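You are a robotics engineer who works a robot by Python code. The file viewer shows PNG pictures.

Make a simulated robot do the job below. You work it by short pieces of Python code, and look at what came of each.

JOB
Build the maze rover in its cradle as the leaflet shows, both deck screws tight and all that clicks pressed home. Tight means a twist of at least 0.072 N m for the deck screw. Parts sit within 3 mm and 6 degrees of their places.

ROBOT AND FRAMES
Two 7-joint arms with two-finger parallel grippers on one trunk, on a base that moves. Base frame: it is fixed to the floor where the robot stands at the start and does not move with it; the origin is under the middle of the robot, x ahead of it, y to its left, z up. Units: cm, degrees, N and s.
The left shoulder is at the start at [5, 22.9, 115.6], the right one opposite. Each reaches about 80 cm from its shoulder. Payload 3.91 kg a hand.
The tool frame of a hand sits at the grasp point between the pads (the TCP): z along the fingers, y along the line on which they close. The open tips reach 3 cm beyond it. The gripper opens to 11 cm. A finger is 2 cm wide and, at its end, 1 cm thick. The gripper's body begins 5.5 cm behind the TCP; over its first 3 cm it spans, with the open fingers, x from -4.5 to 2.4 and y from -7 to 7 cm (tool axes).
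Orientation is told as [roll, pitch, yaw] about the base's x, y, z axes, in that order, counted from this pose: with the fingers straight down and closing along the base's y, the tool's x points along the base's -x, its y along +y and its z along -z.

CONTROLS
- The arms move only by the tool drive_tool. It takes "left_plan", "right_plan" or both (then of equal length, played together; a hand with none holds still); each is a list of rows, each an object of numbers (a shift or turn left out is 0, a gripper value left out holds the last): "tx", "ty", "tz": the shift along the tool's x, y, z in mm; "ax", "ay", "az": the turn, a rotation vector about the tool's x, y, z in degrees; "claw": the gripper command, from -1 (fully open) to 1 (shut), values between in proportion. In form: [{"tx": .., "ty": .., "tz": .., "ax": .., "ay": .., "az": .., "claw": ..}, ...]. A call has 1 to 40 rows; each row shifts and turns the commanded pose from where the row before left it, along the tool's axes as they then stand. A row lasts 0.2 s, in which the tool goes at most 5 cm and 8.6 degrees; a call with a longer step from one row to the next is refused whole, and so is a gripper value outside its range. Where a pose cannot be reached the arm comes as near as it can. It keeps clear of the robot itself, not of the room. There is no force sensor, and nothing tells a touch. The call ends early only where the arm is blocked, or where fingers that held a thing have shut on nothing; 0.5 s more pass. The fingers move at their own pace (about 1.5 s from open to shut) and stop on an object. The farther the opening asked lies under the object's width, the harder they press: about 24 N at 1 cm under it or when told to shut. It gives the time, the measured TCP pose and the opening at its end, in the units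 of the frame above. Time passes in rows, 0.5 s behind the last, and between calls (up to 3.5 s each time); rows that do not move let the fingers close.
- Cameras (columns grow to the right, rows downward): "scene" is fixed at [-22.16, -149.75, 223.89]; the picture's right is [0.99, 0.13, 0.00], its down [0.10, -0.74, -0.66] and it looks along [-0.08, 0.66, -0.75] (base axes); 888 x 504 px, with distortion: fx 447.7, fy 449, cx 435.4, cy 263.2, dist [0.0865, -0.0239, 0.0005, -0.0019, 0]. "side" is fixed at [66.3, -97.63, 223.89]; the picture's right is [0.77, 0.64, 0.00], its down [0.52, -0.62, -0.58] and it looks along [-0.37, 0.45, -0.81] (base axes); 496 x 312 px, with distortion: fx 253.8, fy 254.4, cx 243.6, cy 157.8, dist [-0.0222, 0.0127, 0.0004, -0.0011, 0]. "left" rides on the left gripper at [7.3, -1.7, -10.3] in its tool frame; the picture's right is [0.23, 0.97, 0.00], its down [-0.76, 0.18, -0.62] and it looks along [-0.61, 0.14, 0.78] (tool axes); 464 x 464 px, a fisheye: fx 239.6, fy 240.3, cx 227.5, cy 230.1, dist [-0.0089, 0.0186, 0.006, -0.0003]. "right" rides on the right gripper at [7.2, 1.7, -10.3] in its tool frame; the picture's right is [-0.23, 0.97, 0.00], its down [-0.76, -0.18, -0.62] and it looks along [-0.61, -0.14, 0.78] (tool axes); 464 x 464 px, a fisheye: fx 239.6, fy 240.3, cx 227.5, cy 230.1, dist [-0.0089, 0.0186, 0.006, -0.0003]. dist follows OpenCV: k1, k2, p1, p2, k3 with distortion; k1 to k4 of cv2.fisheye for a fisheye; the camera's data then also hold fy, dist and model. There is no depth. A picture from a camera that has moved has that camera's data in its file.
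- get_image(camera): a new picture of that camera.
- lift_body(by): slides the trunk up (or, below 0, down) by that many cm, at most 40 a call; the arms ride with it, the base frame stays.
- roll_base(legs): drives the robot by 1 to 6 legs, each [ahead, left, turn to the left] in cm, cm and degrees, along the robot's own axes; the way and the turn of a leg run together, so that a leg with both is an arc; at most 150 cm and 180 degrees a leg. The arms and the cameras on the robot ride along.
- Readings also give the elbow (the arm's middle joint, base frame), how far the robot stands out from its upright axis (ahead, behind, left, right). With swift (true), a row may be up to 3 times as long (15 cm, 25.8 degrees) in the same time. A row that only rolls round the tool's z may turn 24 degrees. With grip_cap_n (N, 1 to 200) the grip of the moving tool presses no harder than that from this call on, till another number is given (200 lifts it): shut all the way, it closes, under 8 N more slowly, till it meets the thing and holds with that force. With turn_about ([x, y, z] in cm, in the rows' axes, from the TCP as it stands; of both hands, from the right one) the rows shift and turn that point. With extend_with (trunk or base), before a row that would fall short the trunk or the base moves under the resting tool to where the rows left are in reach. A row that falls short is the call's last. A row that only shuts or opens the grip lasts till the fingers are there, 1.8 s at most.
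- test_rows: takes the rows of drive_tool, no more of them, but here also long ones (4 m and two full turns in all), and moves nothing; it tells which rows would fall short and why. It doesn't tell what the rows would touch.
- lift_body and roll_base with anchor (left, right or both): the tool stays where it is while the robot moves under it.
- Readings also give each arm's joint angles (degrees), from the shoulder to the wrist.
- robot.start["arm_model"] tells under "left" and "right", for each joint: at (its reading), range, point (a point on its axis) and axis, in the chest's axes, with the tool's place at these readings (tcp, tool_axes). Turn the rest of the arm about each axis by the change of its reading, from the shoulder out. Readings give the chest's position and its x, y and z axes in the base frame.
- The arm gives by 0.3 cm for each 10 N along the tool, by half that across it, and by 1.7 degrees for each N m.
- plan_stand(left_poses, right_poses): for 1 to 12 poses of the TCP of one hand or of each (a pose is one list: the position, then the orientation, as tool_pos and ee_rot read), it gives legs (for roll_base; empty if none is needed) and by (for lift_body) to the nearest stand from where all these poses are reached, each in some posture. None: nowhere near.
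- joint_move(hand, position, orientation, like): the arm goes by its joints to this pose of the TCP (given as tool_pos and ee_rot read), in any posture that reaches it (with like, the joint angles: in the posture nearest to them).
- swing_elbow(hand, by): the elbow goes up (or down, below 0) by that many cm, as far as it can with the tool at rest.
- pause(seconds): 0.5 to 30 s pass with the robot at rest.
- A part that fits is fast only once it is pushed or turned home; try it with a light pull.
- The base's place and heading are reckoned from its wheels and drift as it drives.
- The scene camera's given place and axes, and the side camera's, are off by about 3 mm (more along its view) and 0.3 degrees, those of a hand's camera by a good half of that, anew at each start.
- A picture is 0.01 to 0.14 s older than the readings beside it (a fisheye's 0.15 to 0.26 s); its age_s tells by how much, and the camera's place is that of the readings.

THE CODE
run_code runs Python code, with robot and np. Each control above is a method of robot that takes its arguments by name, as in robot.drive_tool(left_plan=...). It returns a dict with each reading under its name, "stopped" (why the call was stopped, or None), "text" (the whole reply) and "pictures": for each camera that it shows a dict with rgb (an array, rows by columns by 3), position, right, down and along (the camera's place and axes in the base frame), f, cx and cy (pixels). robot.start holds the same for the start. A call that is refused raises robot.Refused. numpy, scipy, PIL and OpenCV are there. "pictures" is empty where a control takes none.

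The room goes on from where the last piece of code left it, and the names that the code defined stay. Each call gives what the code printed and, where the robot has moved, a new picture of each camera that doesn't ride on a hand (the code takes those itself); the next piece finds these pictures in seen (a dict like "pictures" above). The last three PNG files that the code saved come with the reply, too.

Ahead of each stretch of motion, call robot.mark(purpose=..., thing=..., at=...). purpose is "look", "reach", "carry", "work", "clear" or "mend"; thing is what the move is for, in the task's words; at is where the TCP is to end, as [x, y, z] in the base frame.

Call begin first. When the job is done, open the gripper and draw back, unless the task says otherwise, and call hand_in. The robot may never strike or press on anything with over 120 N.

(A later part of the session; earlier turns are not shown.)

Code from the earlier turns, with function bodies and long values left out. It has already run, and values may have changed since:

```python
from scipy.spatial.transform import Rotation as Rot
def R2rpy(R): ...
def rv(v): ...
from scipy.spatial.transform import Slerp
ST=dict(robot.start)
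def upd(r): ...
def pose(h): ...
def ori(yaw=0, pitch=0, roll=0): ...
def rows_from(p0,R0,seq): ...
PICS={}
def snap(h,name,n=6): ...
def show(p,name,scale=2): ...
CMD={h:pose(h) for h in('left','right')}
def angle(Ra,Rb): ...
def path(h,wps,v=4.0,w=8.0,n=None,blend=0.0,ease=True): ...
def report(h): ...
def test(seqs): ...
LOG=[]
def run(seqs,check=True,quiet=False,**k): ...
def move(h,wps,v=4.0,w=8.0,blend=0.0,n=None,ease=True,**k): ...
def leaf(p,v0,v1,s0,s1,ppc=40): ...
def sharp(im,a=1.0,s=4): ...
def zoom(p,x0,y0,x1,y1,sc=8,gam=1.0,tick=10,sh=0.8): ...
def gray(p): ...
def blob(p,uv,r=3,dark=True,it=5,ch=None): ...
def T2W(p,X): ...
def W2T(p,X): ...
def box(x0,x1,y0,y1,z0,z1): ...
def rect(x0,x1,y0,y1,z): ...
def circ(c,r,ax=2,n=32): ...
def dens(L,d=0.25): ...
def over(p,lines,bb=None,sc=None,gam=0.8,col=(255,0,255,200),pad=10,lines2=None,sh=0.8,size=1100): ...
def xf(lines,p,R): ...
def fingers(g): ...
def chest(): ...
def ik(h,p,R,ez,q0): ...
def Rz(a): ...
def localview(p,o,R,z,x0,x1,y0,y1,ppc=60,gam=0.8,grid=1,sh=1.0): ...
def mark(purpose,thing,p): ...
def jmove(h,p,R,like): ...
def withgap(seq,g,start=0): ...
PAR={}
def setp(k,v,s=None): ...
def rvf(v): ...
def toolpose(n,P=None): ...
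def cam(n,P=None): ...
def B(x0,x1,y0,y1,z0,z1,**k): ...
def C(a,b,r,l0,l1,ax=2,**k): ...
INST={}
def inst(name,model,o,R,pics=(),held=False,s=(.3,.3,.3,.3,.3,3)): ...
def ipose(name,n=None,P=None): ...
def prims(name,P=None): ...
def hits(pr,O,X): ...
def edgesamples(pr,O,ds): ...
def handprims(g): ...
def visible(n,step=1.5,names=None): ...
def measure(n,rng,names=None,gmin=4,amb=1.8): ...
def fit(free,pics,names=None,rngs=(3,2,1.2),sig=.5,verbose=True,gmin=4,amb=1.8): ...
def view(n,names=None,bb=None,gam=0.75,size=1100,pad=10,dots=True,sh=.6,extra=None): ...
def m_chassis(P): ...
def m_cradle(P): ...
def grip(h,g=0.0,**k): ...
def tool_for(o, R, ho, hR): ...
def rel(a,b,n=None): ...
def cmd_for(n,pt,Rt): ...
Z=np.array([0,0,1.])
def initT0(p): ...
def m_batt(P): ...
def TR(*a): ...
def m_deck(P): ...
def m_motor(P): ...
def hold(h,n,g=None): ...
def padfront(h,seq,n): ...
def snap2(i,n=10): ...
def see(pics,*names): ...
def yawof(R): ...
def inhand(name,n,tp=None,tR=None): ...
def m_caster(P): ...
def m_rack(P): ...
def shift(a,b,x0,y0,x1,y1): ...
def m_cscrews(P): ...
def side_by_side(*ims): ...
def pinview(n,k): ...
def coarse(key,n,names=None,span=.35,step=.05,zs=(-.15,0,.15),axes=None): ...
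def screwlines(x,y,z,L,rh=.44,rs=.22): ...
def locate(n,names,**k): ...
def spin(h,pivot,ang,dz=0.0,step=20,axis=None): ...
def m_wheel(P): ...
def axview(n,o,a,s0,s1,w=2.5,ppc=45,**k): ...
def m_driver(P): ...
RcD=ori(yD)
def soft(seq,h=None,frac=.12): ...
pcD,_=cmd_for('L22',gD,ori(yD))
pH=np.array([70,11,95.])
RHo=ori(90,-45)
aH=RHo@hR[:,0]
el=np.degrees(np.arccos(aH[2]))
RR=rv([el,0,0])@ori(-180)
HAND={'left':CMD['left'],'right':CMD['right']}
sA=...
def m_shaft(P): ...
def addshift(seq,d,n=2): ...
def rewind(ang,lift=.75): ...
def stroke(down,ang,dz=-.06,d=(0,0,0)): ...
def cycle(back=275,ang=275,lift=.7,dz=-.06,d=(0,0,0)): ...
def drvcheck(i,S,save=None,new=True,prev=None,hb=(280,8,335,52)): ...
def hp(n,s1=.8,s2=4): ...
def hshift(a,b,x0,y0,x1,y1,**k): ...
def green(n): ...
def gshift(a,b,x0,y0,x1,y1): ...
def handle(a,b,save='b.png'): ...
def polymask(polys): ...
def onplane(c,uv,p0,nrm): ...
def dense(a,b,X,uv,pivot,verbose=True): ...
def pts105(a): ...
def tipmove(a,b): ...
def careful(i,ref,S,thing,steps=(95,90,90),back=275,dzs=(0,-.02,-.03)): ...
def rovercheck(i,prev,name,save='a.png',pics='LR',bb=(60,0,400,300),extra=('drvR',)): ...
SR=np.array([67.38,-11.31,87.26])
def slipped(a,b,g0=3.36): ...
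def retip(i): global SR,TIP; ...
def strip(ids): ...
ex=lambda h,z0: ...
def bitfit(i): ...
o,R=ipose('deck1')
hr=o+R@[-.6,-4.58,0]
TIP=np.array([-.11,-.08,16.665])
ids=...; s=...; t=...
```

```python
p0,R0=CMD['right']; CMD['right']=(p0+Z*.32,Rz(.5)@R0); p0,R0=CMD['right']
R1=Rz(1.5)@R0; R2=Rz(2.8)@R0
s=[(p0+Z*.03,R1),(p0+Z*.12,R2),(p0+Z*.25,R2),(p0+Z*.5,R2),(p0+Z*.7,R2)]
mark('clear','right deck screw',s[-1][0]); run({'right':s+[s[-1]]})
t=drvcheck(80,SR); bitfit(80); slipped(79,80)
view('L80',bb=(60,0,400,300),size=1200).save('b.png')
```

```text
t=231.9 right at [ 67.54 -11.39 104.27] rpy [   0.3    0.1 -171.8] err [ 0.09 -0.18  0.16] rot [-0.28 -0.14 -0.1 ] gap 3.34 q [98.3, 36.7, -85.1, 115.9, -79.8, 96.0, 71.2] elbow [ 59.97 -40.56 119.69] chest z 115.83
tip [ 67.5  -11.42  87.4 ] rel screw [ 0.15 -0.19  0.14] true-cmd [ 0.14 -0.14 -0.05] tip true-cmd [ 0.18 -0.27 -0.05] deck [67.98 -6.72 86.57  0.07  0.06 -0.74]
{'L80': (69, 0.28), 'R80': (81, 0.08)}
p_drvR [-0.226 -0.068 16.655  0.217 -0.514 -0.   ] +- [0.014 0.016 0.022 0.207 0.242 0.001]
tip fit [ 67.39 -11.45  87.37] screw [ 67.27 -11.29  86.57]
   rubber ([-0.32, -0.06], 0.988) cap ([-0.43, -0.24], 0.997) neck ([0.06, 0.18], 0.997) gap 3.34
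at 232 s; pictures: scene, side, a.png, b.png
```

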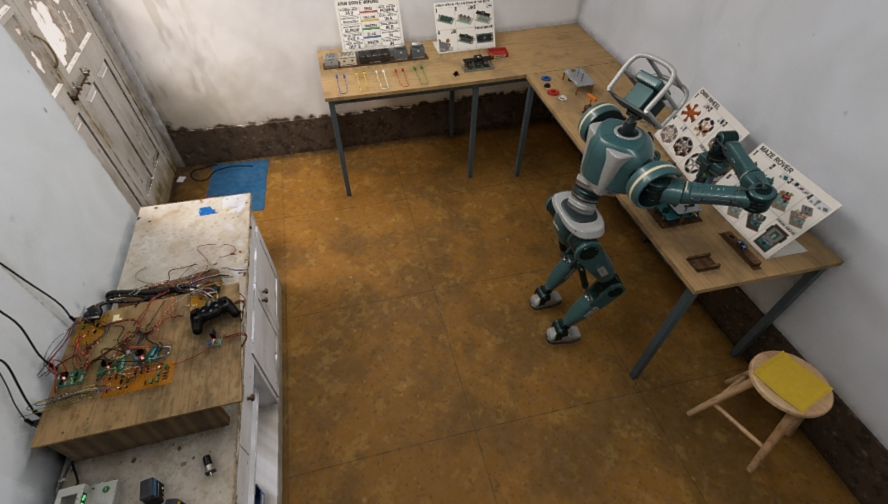

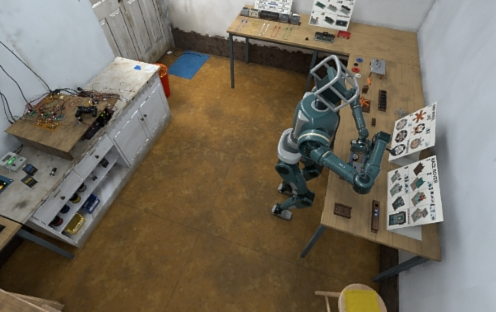

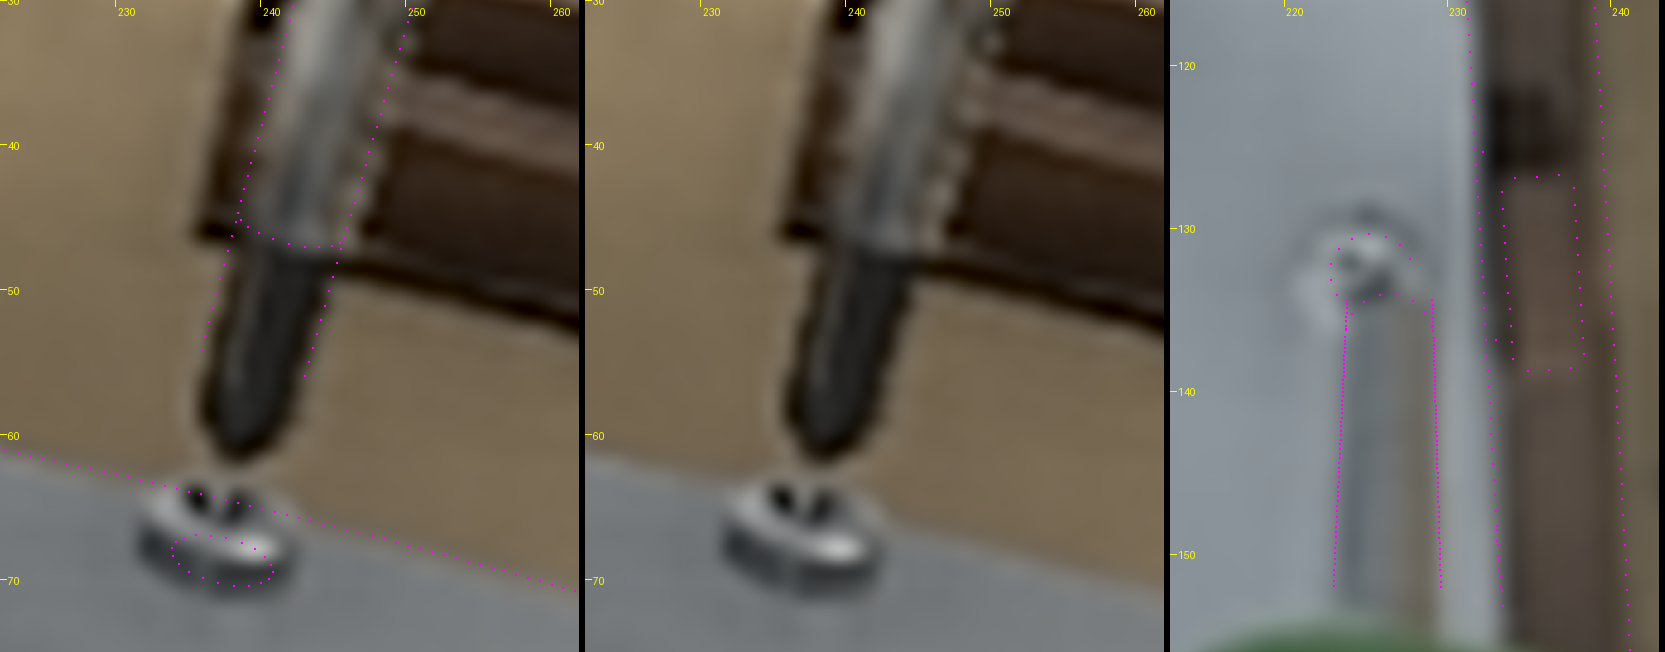

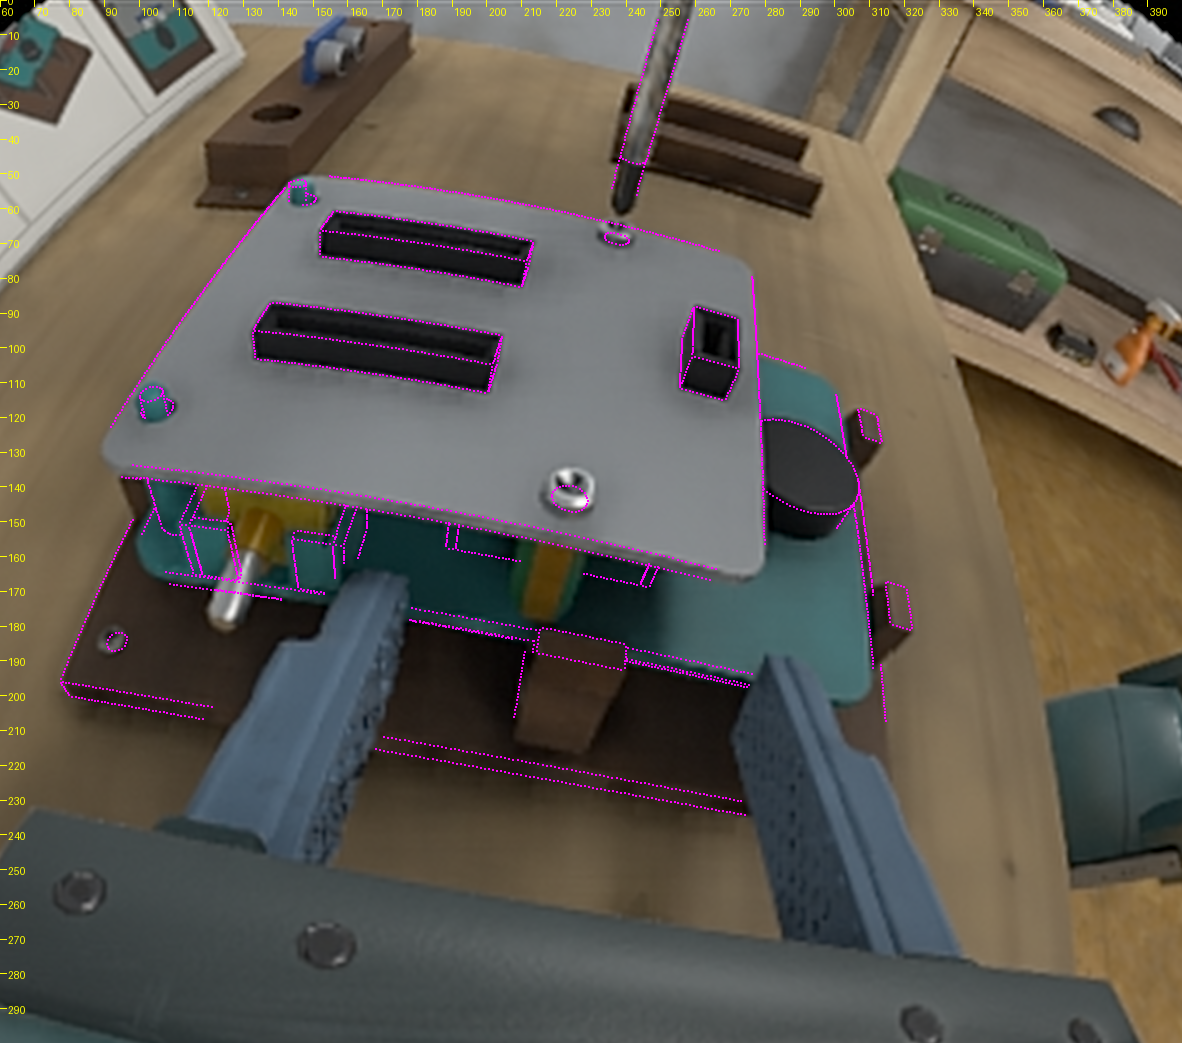

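```python
RR2=RR@rv([0,0,60.]); G=pH+RHo@np.array([0,0,2.26]); pR2=G-RR2@np.array([-.15,-.03,4.75])-np.array([.12,-.05,0]); print(G,pR2)
p0,R0=CMD['right']; mid=Slerp([0,1],Rot.from_matrix(np.array([R0,RR2])))
sR=path('right',[(p0+[0,.4,2.6],mid(.16).as_matrix()),((68.8,-2.5,104.2),mid(.55).as_matrix()),(pR2,RR2)],blend=1.0,n=13)
pL=pH-RHo[:,2]*5.0
sL=path('left',[(pL,RHo,6.0)],n=7); sL=soft(sL); sR=soft(sR)+[sR[-1]]
def handpts(p,R,g):
    P=[]
    for s in(-1,1):
        for z in np.linspace(-5.5,3,10):
            for x in(-1,1):
                for y in(g/2,g/2+1.5): P.append([x,s*y,z])
    for x in np.linspace(-4.5,2.4,5):
        for y in np.linspace(-7,7,9):
            for z in(-5.5,-8.5): P.append([x,y,z])
    for x in(5,9.8):
        for y in(-4,0,4):
            for z in(-9,-13): P.append([x,y,z])
    return p+np.array(P)@R.T
from scipy.spatial.distance import cdist
for k in range(len(sR)):
    a=sR[k]; b=sL[min(k,len(sL)-1)]; D=a[0]+np.outer(np.linspace(-3.5,16.7,40),a[1][:,2]); HL=handpts(b[0],b[1],6.2)
    print(k,D[-1].round(1),round(cdist(D,HL).min(),1),round(cdist(handpts(a[0],a[1],3.4),HL).min(),1))
print(test({'right':sR}),test({'left':sL}))
```

```text
[70.   9.4 93.4] [69.93  6.21 96.88]
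0 [ 67.1 -10.6  88.1] 11.1 14.0
1 [66.7 -9.2 89.3] 11.7 14.8
2 [66.4 -7.  89.7] 11.7 14.8
3 [66.4 -4.3 89.5] 11.6 13.6
4 [66.5 -1.4 89.3] 11.8 12.6
5 [66.7  1.5 89. ] 11.3 11.9
6 [67.   4.3 88.5] 10.1 10.8
7 [67.4  7.  87.8] 8.5 9.5
8 [67.8  9.6 86.9] 7.2 7.5
9 [68.4 12.2 86. ] 6.2 5.5
10 [69.1 14.7 85.2] 5.6 3.6
11 [69.6 16.4 84.6] 5.3 2.5
12 [69.9 17.1 84.4] 5.3 2.1
13 [69.9 17.2 84.3] 5.3 2.1
14 [69.9 17.2 84.3] 5.3 2.1
every row is in reach every row is in reach
at 232 s; pictures: scene, side
```

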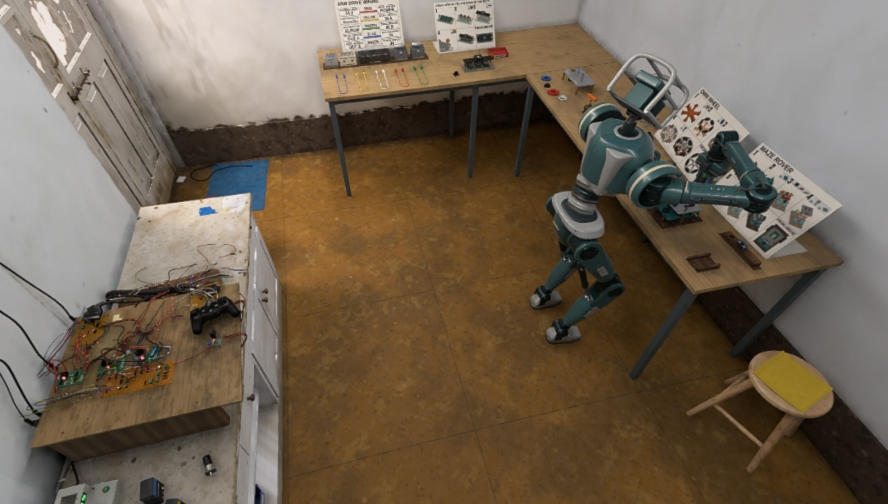

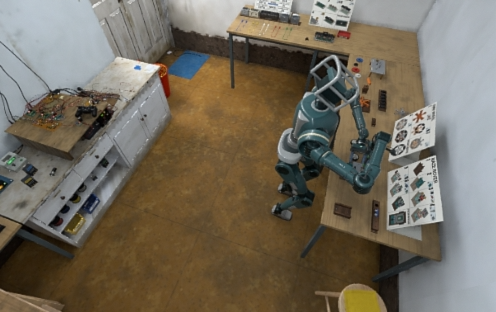

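```python
G=pH+RHo@np.array([0,0,2.15]); pR2=G-RR2@np.array([-.15,-.03,4.95])-np.array([.12,-.05,0])
sR=path('right',[(p0+[0,.4,2.6],mid(.16).as_matrix()),((68.8,-2.5,104.2),mid(.55).as_matrix()),(pR2,RR2)],blend=1.0,n=13); sR=soft(sR)+[sR[-1]]
sL=soft(path('left',[(pL,RHo,5.6)],n=7))
mark('carry','screwdriver',pR2); run({'left':sL,'right':sR})
snap2(81,10)
side_by_side(*[zoom(PICS[n],80,40,400,330,2,.8) for n in('L81','R81','L49')]).resize((1890,570)).save('a.png')
```

```text
t=235.1 left at [70.25 14.51 98.46] rpy [-0.4 45.2 89.6] err [ 0.25 -0.02 -0.08] rot [-0.2  -0.28 -0.12] gap 5.78 q [78.6, 65.4, -84.0, 115.9, -63.2, 54.9, -50.4] elbow [ 49.84  50.2  113.45] chest z 115.69
t=235.1 right at [69.96  5.98 96.9 ] rpy [-23.7 -34.5 127.7] err [ 0.03 -0.17 -0.21] rot [-0.24 -0.21  0.17] gap 3.34 q [80.8, 27.0, -87.6, 107.1, -89.2, 50.6, 135.8] elbow [ 62.57 -35.64 111.29] chest z 115.69
at 235 s; pictures: scene, side, a.png
```

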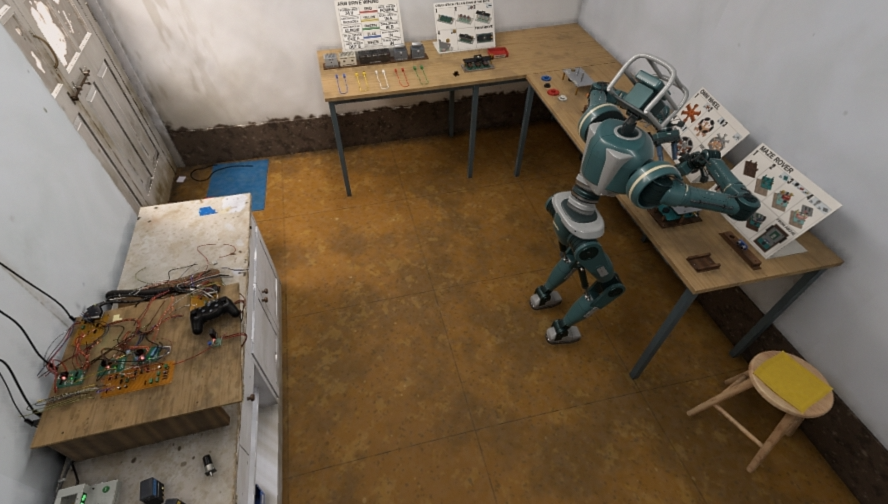

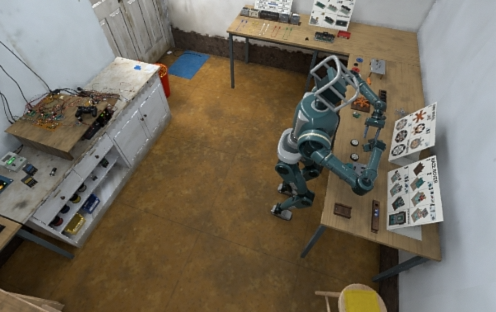

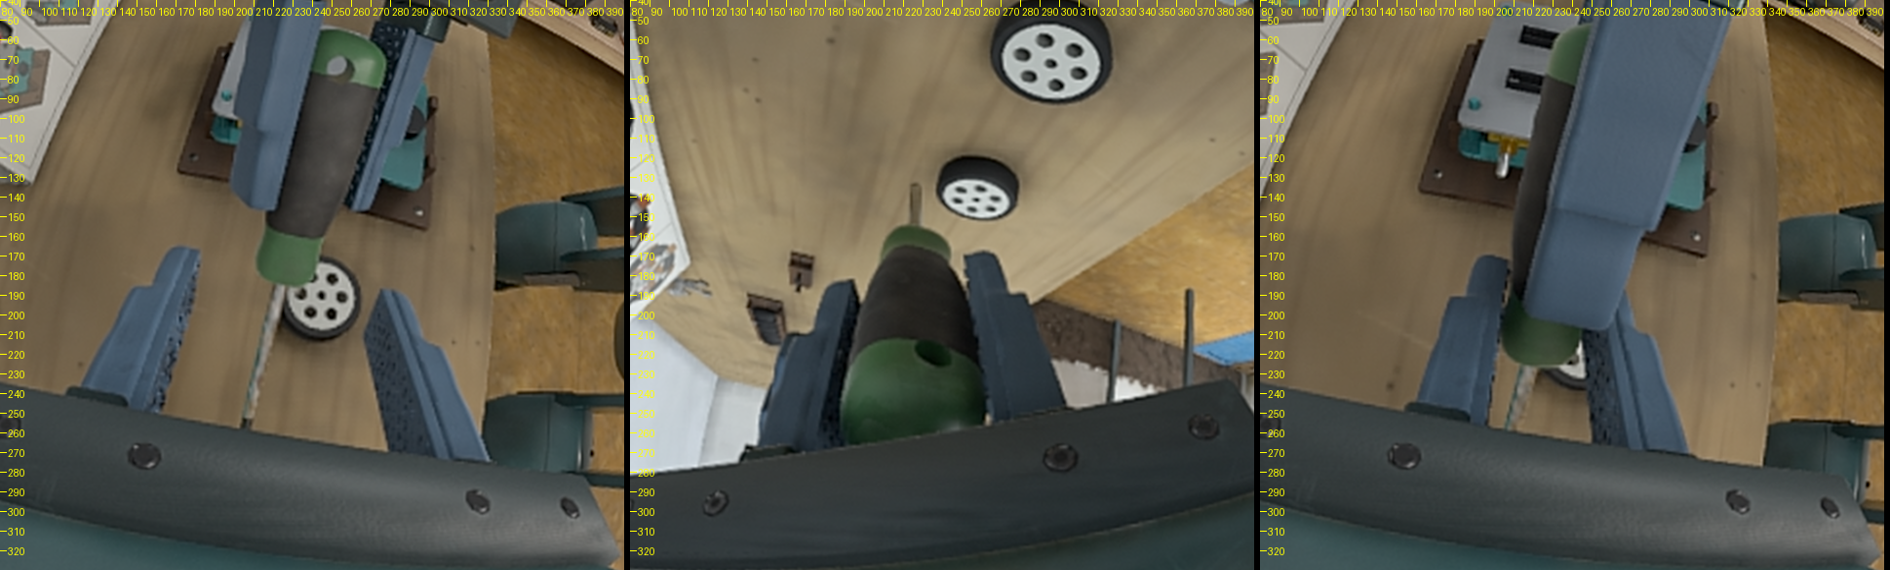

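```python
see('L81 R81','cradle','w1','w2','drvR'); INST['drvR']['via']['L81']='R81'
tp,tR=toolpose('L81'); o,R=ipose('drvR','R81'); print('by readings',tR.T@(o+R[:,0]*11.85-tp))
inst('drv1','driver',o,R,['L81'],s=(.25,.25,.25,.5,.5,.5)); INST['drvR']['pics'].remove('L81')
fit(['p_drv1'],['L81'],names=['drv1'],rngs=(3,2,1.2))
o,R=ipose('drv1'); print('by fit',tR.T@(o+R[:,0]*11.85-tp),tR.T@R[:,0])
o,R=ipose('drvL'); print('wanted',o+R[:,0]*11.85,R[:,0])
side_by_side(view('L81',names=['drv1'],bb=(140,30,330,270),size=900),view('L48',names=['drvL'],bb=(140,30,330,270),size=900)).save('a.png')
```

```text
by readings [0.11 0.33 7.37]
{'L81': (168, 0.38)}
p_drv1 [70.022 16.892 84.444 -0.195 -0.591 -0.525] +- [0.019 0.077 0.057 0.431 0.338 0.38 ]
by fit [0.18 0.41 7.46] [ 1.    0.01 -0.06]
wanted [-0.04  0.02  2.23] [ 1.    0.   -0.07]
at 235 s; pictures: a.png
```

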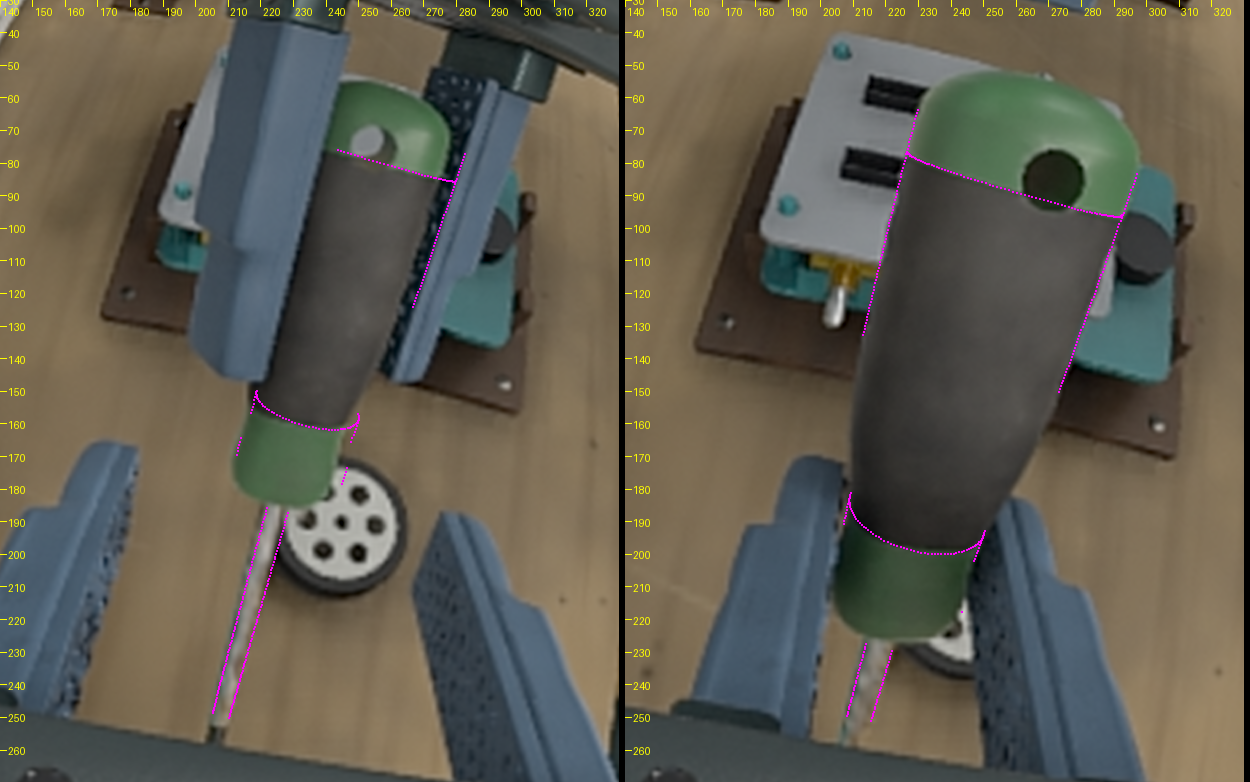

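```python
p,R=CMD['left']; pg=p+R@np.array([.1,.28,5.15])
sL=path('left',[(pg,R,4.2)],n=5); sR=path('right',[(CMD['right'][0],CMD['right'][1]@rv([0,0,-11.]))],n=3)
mark('reach','screwdriver',pg); run({'left':soft(sL),'right':sR})
grip('left',0)
snap2(82,8)
side_by_side(*[zoom(PICS[n],120,40,360,290,2.6,.8) for n in('L82','R82','L49')]).save('a.png')
```

```text
t=236.6 left at [69.78 10.68 94.84] rpy [-0.2 45.3 89.7] err [ 0.06 -0.14 -0.12] rot [-0.3  -0.14 -0.16] gap 4.18 q [77.3, 59.7, -89.2, 116.3, -69.5, 47.7, -46.1] elbow [ 52.34  48.21 111.94] chest z 115.65
t=236.6 right at [69.92  6.13 97.06] rpy [-29.6 -29.8 139.1] err [-0.01 -0.03 -0.05] rot [-0.23  0.15  0.11] gap 3.34 q [81.7, 26.9, -88.3, 107.1, -88.4, 50.0, 125.0] elbow [ 62.52 -35.54 111.55] chest z 115.65
t=237.4 left at [69.72 10.81 94.9 ] rpy [-0.3 45.3 89.7] err [ 0.   -0.01 -0.06] rot [-0.3  -0.21 -0.09] gap 2.67 q [77.4, 59.7, -89.2, 116.2, -69.5, 47.7, -46.0] elbow [ 52.34  48.21 111.94] chest z 115.65
at 237 s; pictures: scene, side, a.png
```

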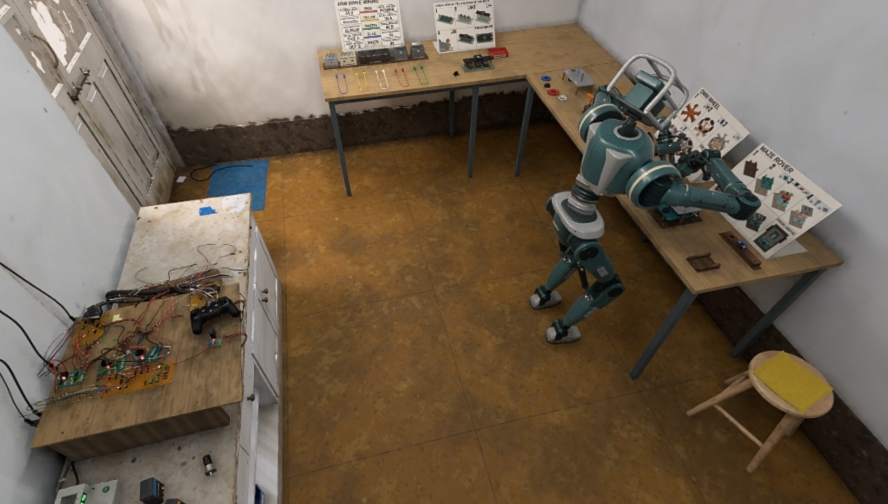

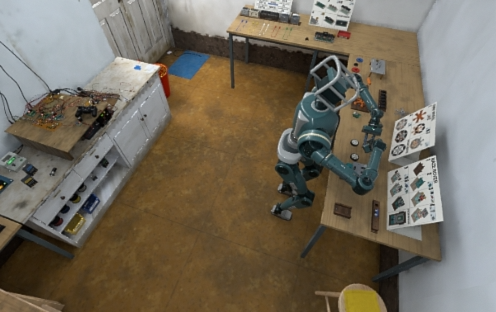

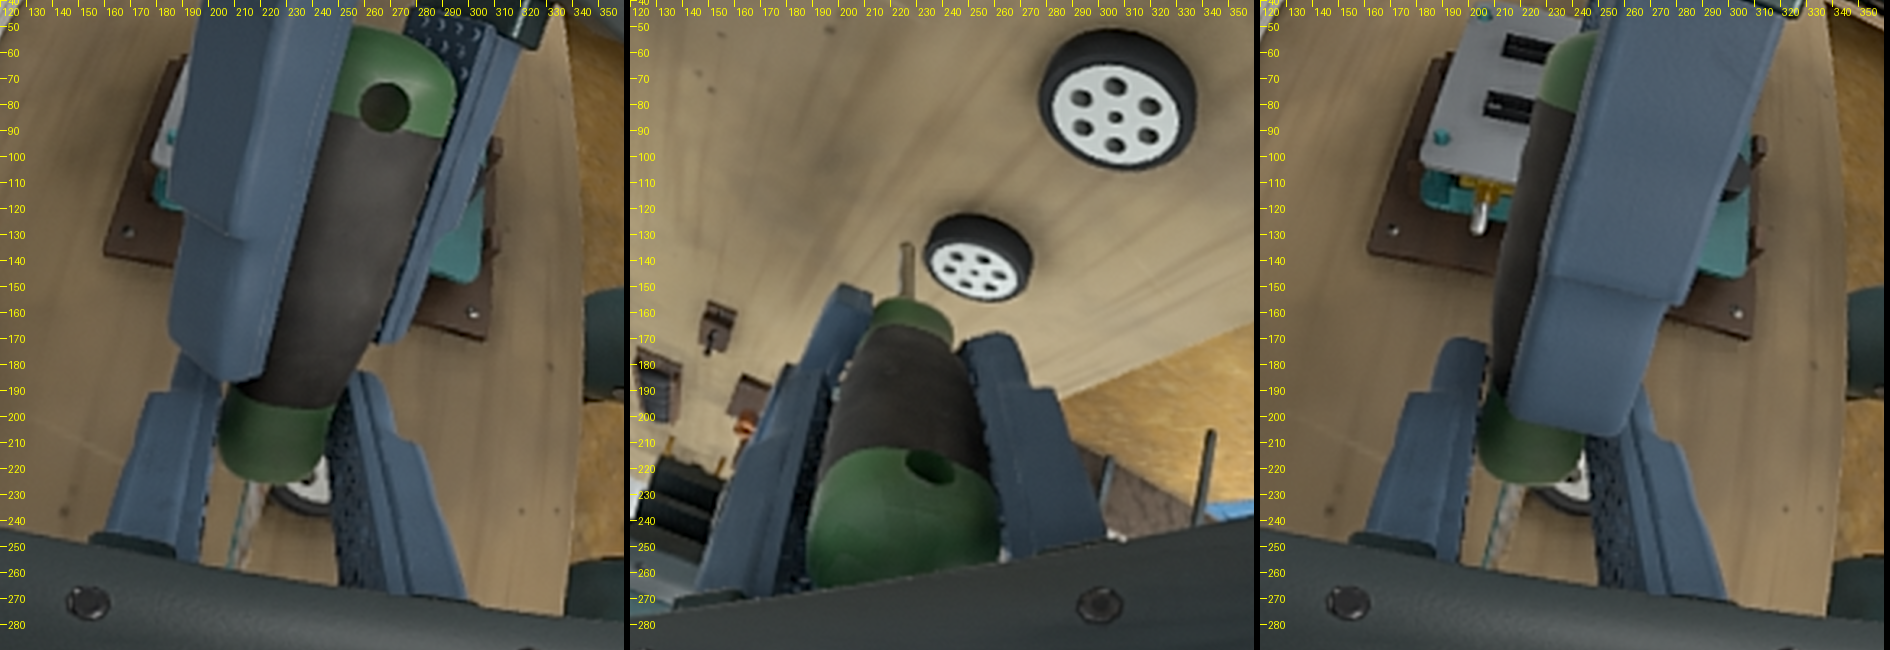

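```python
print(ipose('w1'),ipose('w2'))
TW=28; WC=np.array([.18,0,2.59])
def wgrasp(name,yaw):
    o,_=ipose(name); R=ori(yaw,TW); return np.array([o[0],o[1],80.81])-R@WC,R
pw1,Rw1=wgrasp('w1',-135); pw2,Rw2=wgrasp('w2',50); print(pw1,Rw1,pw2,Rw2)
pR,RRn=CMD['right']; back=pR-RRn[:,2]*8
keep=CMD['right']; a=path('right',[(back,RRn)],n=4); CMD['right']=(back,RRn); b=path('right',[(pw1+Z*4.0,Rw1)],n=14); CMD['right']=keep
sR=path('right',[(back,RRn),(pw1+Z*3.5,Rw1)],blend=.8)
pl,Rl=CMD['left']; ml=Slerp([0,1],Rot.from_matrix(np.array([Rl,RcD])))
sL=[(pl,Rl,None)]*3+path('left',[((70.8,21,93.0),ml(.4).as_matrix()),(pcD+Z*1.5,RcD)],blend=1.5)
print(len(sR),len(sL))
oD,RD=ipose('drvL')
for k in range(max(len(sR),len(sL))):
    a=sR[min(k,len(sR)-1)]; b=sL[min(k,len(sL)-1)]; D=b[0]+(oD+np.outer(np.linspace(0,20,40),RD[:,0]))@b[1].T; HR=handpts(a[0],a[1],6.2)
    print(k,a[0].round(1),D[0].round(1),round(cdist(D,HR).min(),1),round(cdist(handpts(b[0],b[1],2.7),HR).min(),1),HR[:,2].min().round(1))
print(test({'right':sR}),test({'left':sL}))
```

```text
(array([66.21,  7.5 , 79.92]), array([[-0.99,  0.12,  0.  ],
       [-0.12, -0.99,  0.  ],
       [ 0.  ,  0.  ,  1.  ]])) (array([65.28, 20.73, 79.92]), array([[-0.13, -0.99,  0.  ],
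       [ 0.99, -0.13, -0.  ],
       [ 0.  ,  0.  ,  1.  ]]))
[66.96  8.24 83.18] [[ 0.62  0.71 -0.33]
 [ 0.62 -0.71 -0.33]
 [-0.47  0.   -0.88]] [64.6  19.92 83.18] [[-0.57 -0.77  0.3 ]
 [-0.68  0.64  0.36]
 [-0.47  0.   -0.88]]
17 16
0 [69.9  4.9 98.5] [69.7 17.  84.4] 3.0 2.5 93.8
1 [ 69.9   2.5 101.3] [69.7 17.  84.4] 3.0 5.8 96.6
2 [ 69.8   1.3 102.3] [69.7 17.  84.4] 3.2 6.9 97.6
3 [ 69.6   1.7 101.4] [70.5 18.4 84.4] 2.3 6.7 96.7
4 [ 69.4   2.2 100.2] [72.  21.  84.4] 1.8 6.4 95.5
5 [69.2  2.7 99. ] [73.5 23.5 84.5] 2.5 6.4 94.4
6 [69.   3.3 97.7] [75.  25.7 84.6] 3.4 6.7 93.3
7 [68.7  3.8 96.5] [76.5 27.5 84.6] 4.9 7.0 92.2
8 [68.5  4.4 95.3] [77.9 28.9 84.4] 6.6 7.2 91.1
9 [68.3  4.9 94.1] [79.2 30.  84. ] 8.4 7.4 90.0
10 [68.1  5.5 92.8] [80.4 30.7 83.6] 10.1 7.8 88.9
11 [67.9  6.  91.6] [81.4 31.4 83.2] 12.0 7.8 87.9
12 [67.6  6.6 90.4] [82.4 31.9 82.7] 14.0 7.6 86.8
13 [67.4  7.1 89.2] [83.1 32.2 82.3] 15.3 6.9 85.7
14 [67.2  7.7 88. ] [83.6 32.4 81.9] 15.0 4.9 84.7
15 [67.   8.1 87.1] [83.8 32.5 81.8] 13.9 3.5 83.9
16 [67.   8.2 86.7] [83.8 32.5 81.8] 13.1 2.6 83.6
right hand would fall short: row 14, 15, 16, 17 (row 14: the arm would meet the other arm; short by 0.5 cm and 3.0 degrees; the last pose is in reach with the trunk moved by -15.0 cm; with extend_with the robot looks for a place from which the rows are in reach) every row is in reach
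at 237 s; pictures: scene, side
```

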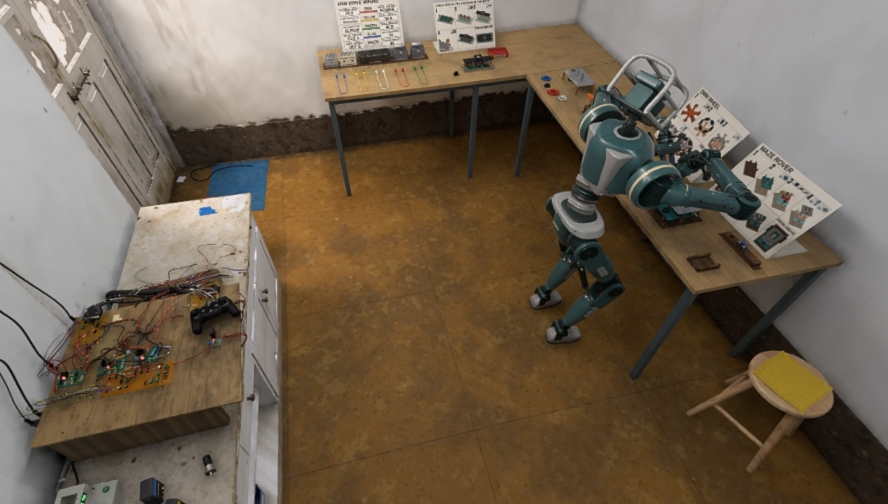

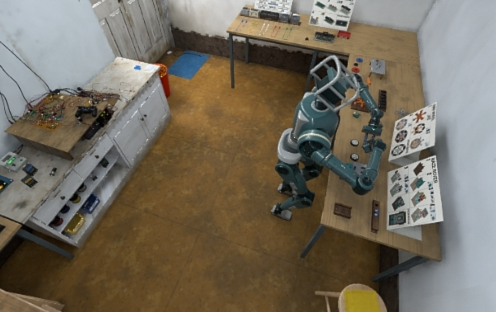

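```python
pw1,Rw1=wgrasp('w1',-175); mr=Slerp([0,1],Rot.from_matrix(np.array([RRn,Rw1])))
sR=path('right',[(back,RRn,5.6),(back+[-.5,-.3,-.2],mr(.25).as_matrix(),6.2),(pw1+Z*3.0,Rw1,7.6)],blend=.8)
sR=[(pR,RRn,5.2)]+[(p,R,max(g,5.2)) for p,R,g in sR]
sL=[(pl,Rl,None)]*4+path('left',[((70.8,21,93.0),ml(.4).as_matrix()),(pcD+Z*1.5,RcD)],blend=1.5)
for k in range(max(len(sR),len(sL))):
    a=sR[min(k,len(sR)-1)]; b=sL[min(k,len(sL)-1)]; D=b[0]+(oD+np.outer(np.linspace(0,20,40),RD[:,0]))@b[1].T; HR=handpts(a[0],a[1],a[2])
    print(k,a[0].round(1),D[0].round(1),round(cdist(D,HR).min(),1),round(cdist(handpts(b[0],b[1],2.7),HR).min(),1),HR[:,2].min().round(1))
def test2(seqs):
    n=max(len(s) for s in seqs.values()); seqs={h:list(s)+[(s[-1][0],s[-1][1],None)]*(n-len(s)) for h,s in seqs.items()}
    return robot.test_rows(**{h+'_plan':rows_from(*CMD[h],s) for h,s in seqs.items()})['text']
print(test2({'right':sR,'left':sL}))
qR=np.array(ST['right_joint angles']); qL=np.array(ST['left_joint angles'])
for ez in(100,108): 
    print('R pick',ik('right',pw1,Rw1,ez,qR)); print('R ins',ik('right',(72.4,-19,86),ori(-90,-62),ez,[60,50,-90,110,-70,40,-20]))
    print('L pick',ik('left',pw2,Rw2,ez,qL)); print('L ins',ik('left',(72.6,6,86),ori(90,-62),ez,qL))
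```

```text
0 [69.9  6.2 97.1] [69.7 17.  84.4] 2.4 0.7 92.6
1 [69.9  4.9 98.6] [69.7 17.  84.4] 2.5 2.5 94.0
2 [ 69.9   2.4 101.4] [69.7 17.  84.4] 2.6 6.1 96.8
3 [ 69.8   1.  102.9] [69.7 17.  84.4] 3.2 7.0 98.3
4 [ 69.6   0.7 102.9] [70.5 18.4 84.4] 3.2 7.4 98.4
5 [ 69.3   1.1 101.8] [72.  21.  84.4] 3.3 7.5 97.4
6 [69.   2.  99.5] [73.5 23.5 84.5] 2.9 6.5 95.2
7 [68.6  3.1 96.8] [75.  25.7 84.6] 3.3 6.2 92.7
8 [68.3  4.2 94.2] [76.5 27.5 84.6] 4.8 6.3 90.3
9 [68.   5.3 91.6] [77.9 28.9 84.4] 6.1 6.1 87.9
10 [67.6  6.4 88.9] [79.2 30.  84. ] 6.8 6.3 85.5
11 [67.4  7.2 87.1] [80.4 30.7 83.6] 7.5 6.1 83.9
12 [67.3  7.6 86.2] [81.4 31.4 83.2] 9.2 5.9 83.1
13 [67.3  7.6 86.2] [82.4 31.9 82.7] 12.0 6.3 83.1
14 [67.3  7.6 86.2] [83.1 32.2 82.3] 14.6 7.4 83.1
15 [67.3  7.6 86.2] [83.6 32.4 81.9] 16.3 8.3 83.1
16 [67.3  7.6 86.2] [83.8 32.5 81.8] 17.1 8.7 83.1
every row is in reach
R pick (array([  57.99,   -7.15,  -71.81,   61.79, -103.87,  106.79,   61.39]), np.float64(2.398081733190338e-14), array([ 60.79, -17.48, 100.  ]))
R ins (array([ 30.9 ,  54.8 , -46.71,  92.56, -57.92,  62.78, -84.25]), np.float64(3.7836400679225335e-11), array([ 45.21, -47.55, 100.  ]))
L pick (array([  48.15,   43.59,  -80.79,  128.36, -147.73,  110.38,  -52.15]), np.float64(4.192202140984591e-13), array([ 53.2 ,  42.61, 100.  ]))
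L ins (array([ 44.6 ,  46.37, -67.55,  98.33, -64.19,  43.99, -70.66]), np.float64(1.4210854715202004e-13), array([ 51.76,  43.85, 100.  ]))
R pick (array([  76.28,   -6.07, -101.44,   61.78,  -72.53,   88.01,   60.8 ]), np.float64(4.497735517361434e-12), array([ 64.22, -18.04, 108.  ]))
R ins (array([ 62.83,  61.35, -91.93,  92.56, -31.78,  49.67, -99.97]), np.float64(3.552713678800501e-13), array([ 48.98, -49.35, 108.  ]))
L pick (array([  73.02,   42.26, -107.43,  128.36, -135.43,   98.68,  -37.03]), np.float64(4.3661430026986636e-10), array([ 58.23,  42.05, 108.  ]))
L ins (array([  71.1 ,   47.81, -103.44,   98.33,  -31.81,   29.99,  -91.34]), np.float64(3.814624172093772e-09), array([ 56.17,  44.3 , 108.  ]))
at 237 s; pictures: scene, side
```

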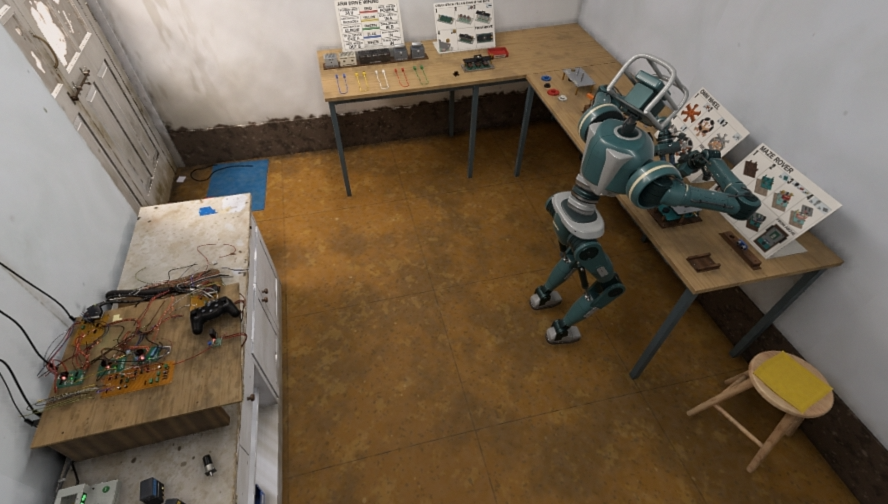

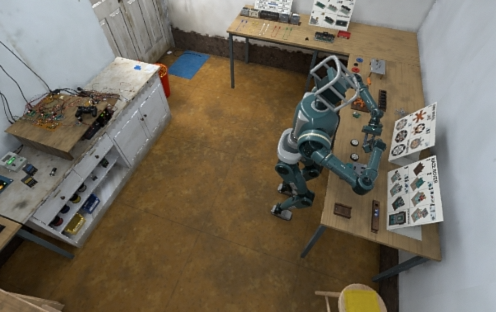

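```python
sR=path('right',[(back,RRn,5.6),(back+[-.5,-.8,.3],mr(.4).as_matrix(),6.2),(pw1+Z*3.0,Rw1,7.6)],blend=.8,v=3.2,w=5.5)
sR=[(pR,RRn,5.2)]+[(p,R,max(g,5.2)) for p,R,g in sR]
sL=[(pl,Rl,None)]*4+path('left',[((70.8,21,93.0),ml(.4).as_matrix()),(pcD+Z*1.5,RcD)],blend=1.5)
cl=[]
for k in range(max(len(sR),len(sL))):
    a=sR[min(k,len(sR)-1)]; b=sL[min(k,len(sL)-1)]; D=b[0]+(oD+np.outer(np.linspace(0,20,40),RD[:,0]))@b[1].T; HR=handpts(a[0],a[1],a[2])
    cl.append((round(cdist(D,HR).min(),1),round(cdist(handpts(b[0],b[1],2.7),HR).min(),1),round(np.linalg.norm(a[0]-pR),1)))
print(np.array(cl).T)
assert min(c[0] for c in cl[5:])>3.0
mark('carry','screwdriver',sL[-1][0]); run({'right':soft(sR)+[sR[-1]],'left':soft(sL)+[sL[-1]]})
snap2(83,10)
side_by_side(*[zoom(PICS[n],40,0,420,330,2.4,.8) for n in('L83','R83')]).save('a.png')
```

```text
[[ 2.4  2.5  2.5  3.   3.8  5.2  7.3  9.4 11.  11.5 11.9 12.5 13.3 14.3 15.6 16.6 17.1]
 [ 0.7  2.2  5.3  7.   7.3  7.9  8.7  9.6 10.4 10.9 10.3  9.9  9.9  9.8  9.1  8.8  8.7]
 [ 0.   1.6  4.8  7.3  8.2  8.3  8.5  8.6  8.   6.1  4.2  3.4  4.4  6.4  8.7 10.5 11.3]]
t=242.1 right at [67.39  7.47 86.06] rpy [   0.2  -28.2 -174.6] err [ 0.13 -0.12 -0.12] rot [-0.19  0.18  0.49] gap 7.67 q [77.5, -5.0, -97.2, 64.1, -73.5, 92.0, 62.8] elbow [ 64.45 -18.53 108.56] chest z 115.67
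t=242.1 left at [72.19 31.   84.84] rpy [0. 0. 8.] err [ 0.15  0.13 -0.  ] rot [-0.    0.    0.05] gap 2.67 q [77.8, 64.1, -96.7, 106.2, -100.3, 74.6, -127.6] elbow [ 50.2   49.66 112.43] chest z 115.67
at 242 s; pictures: scene, side, a.png
```

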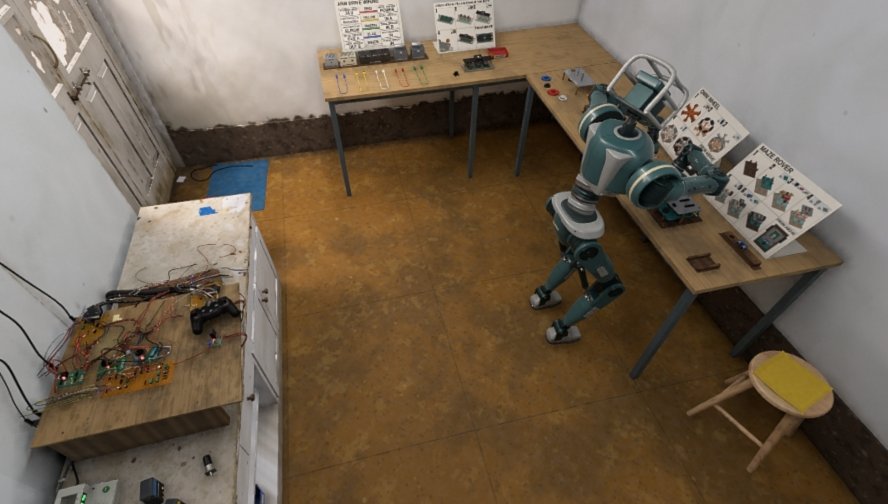

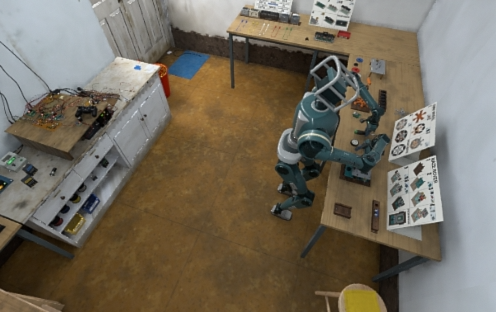

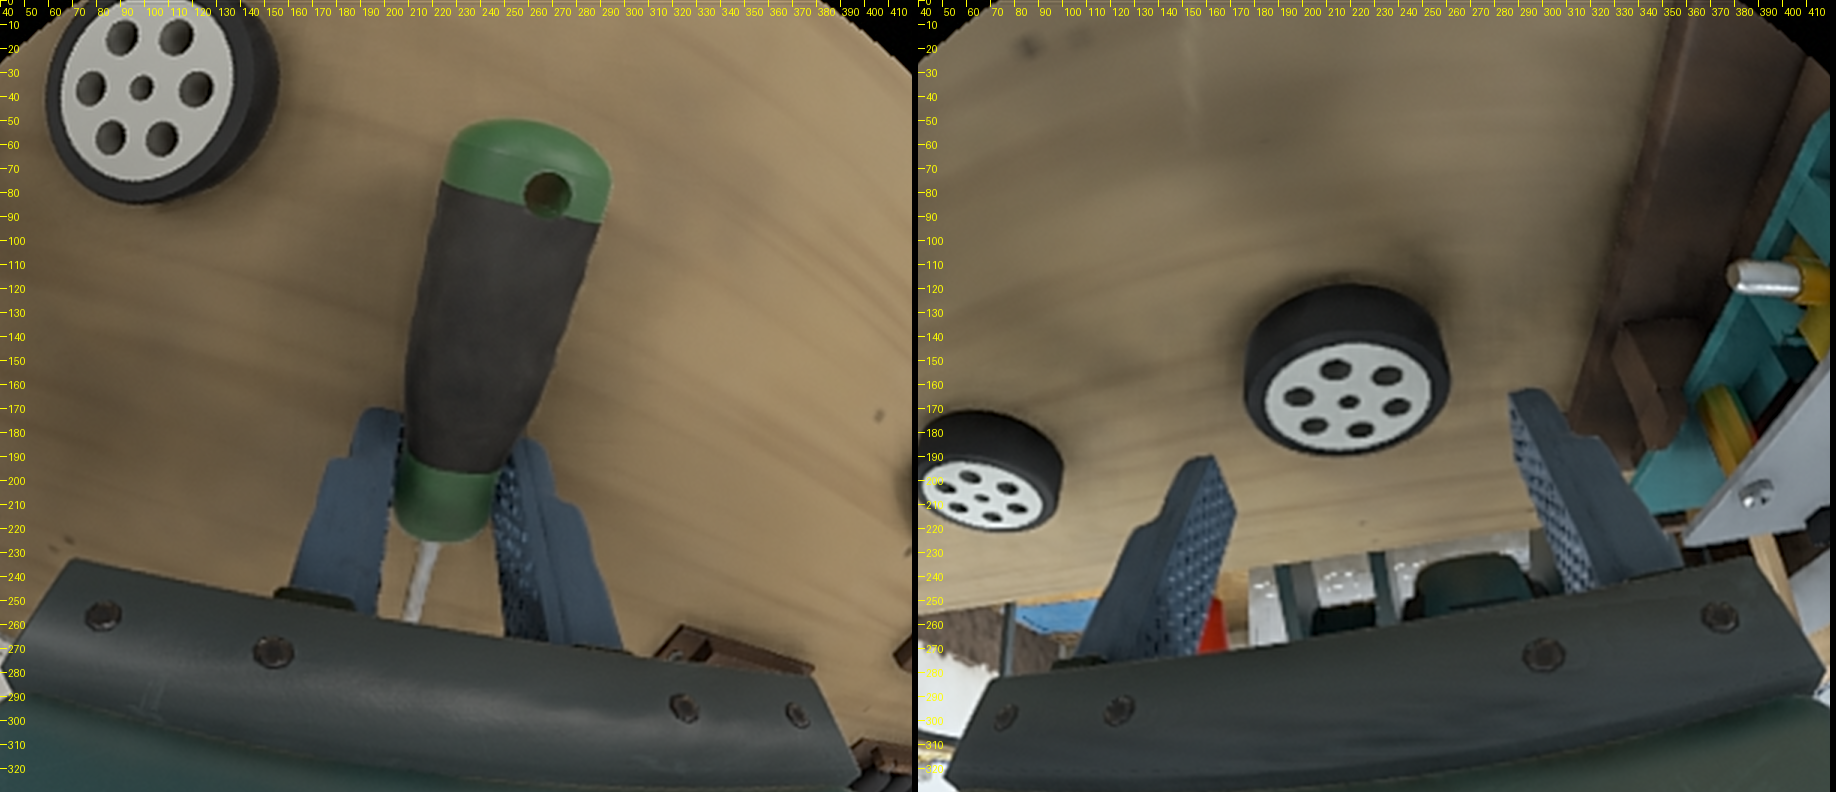

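```python
see('L83 R83','cradle','w1','w2','deck1','ch9'); see('L83','drvL')
locate('R83',['w1','w2'],verbose=False); locate('L83',['w2'],verbose=False)
fit(['d_R83','d_L83'],['R83','L83'],names=['w1','w2','cradle'],rngs=(2,1.2))
inst('drvL2','driver',*ipose('drvL'),['L83'],held=True,s=(.2,.05,.2,.01,1,.5)); INST['drvL']['pics'].remove('L83'); fit(['p_drvL2'],['L83'],names=['drvL2'],rngs=(4,2,1.2))
for n in('R83','L83'): print(n,toolpose(n)[0]-PICS[n]['cmd'][0])
o,R=ipose('drvL2','L83'); print(o,o+R[:,0]*11.85,o+R[:,0]*18); o,R=ipose('drv0'); print(o,o+R[:,0]*11.85,o+R[:,0]*18)
o=ipose('w1')[0]
side_by_side(view('R83',bb=(160,105,270,200),size=950,gam=.55,extra=circ(o,2.9)+circ(o+Z*1.6,2.9)),view('R83',bb=(365,85,435,145),size=900,dots=False)).save('a.png')
side_by_side(view('L83',bb=(50,0,165,95),size=950,gam=.6),view('L83',bb=(85,24,112,51),size=900,dots=False)).save('b.png')
```

```text
{'R83': (713, 0.14), 'L83': (295, 0.17)}
d_R83 [ 0.096 -0.055 -0.032  0.093  0.     0.017] +- [0.009 0.005 0.006 0.029 0.068 0.043]
d_L83 [-0.045 -0.096  0.033 -0.078  0.036 -0.031] +- [0.022 0.016 0.037 0.131 0.138 0.114]
{'L83': (229, 0.3)}
p_drvL2 [-11.784   0.084   2.873  -0.     -1.053  -0.668] +- [0.011 0.016 0.063 0.01  0.255 0.057]
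R83 [ 0.25 -0.2  -0.17]
L83 [ 0.11 -0.01  0.04]
[83.8  32.57 81.99] [72.1  30.82 82.65] [66.03 29.91 83.  ]
[83.81 32.48 80.44] [72.09 30.84 81.15] [66.01 29.99 81.51]
at 242 s; pictures: a.png, b.png
```

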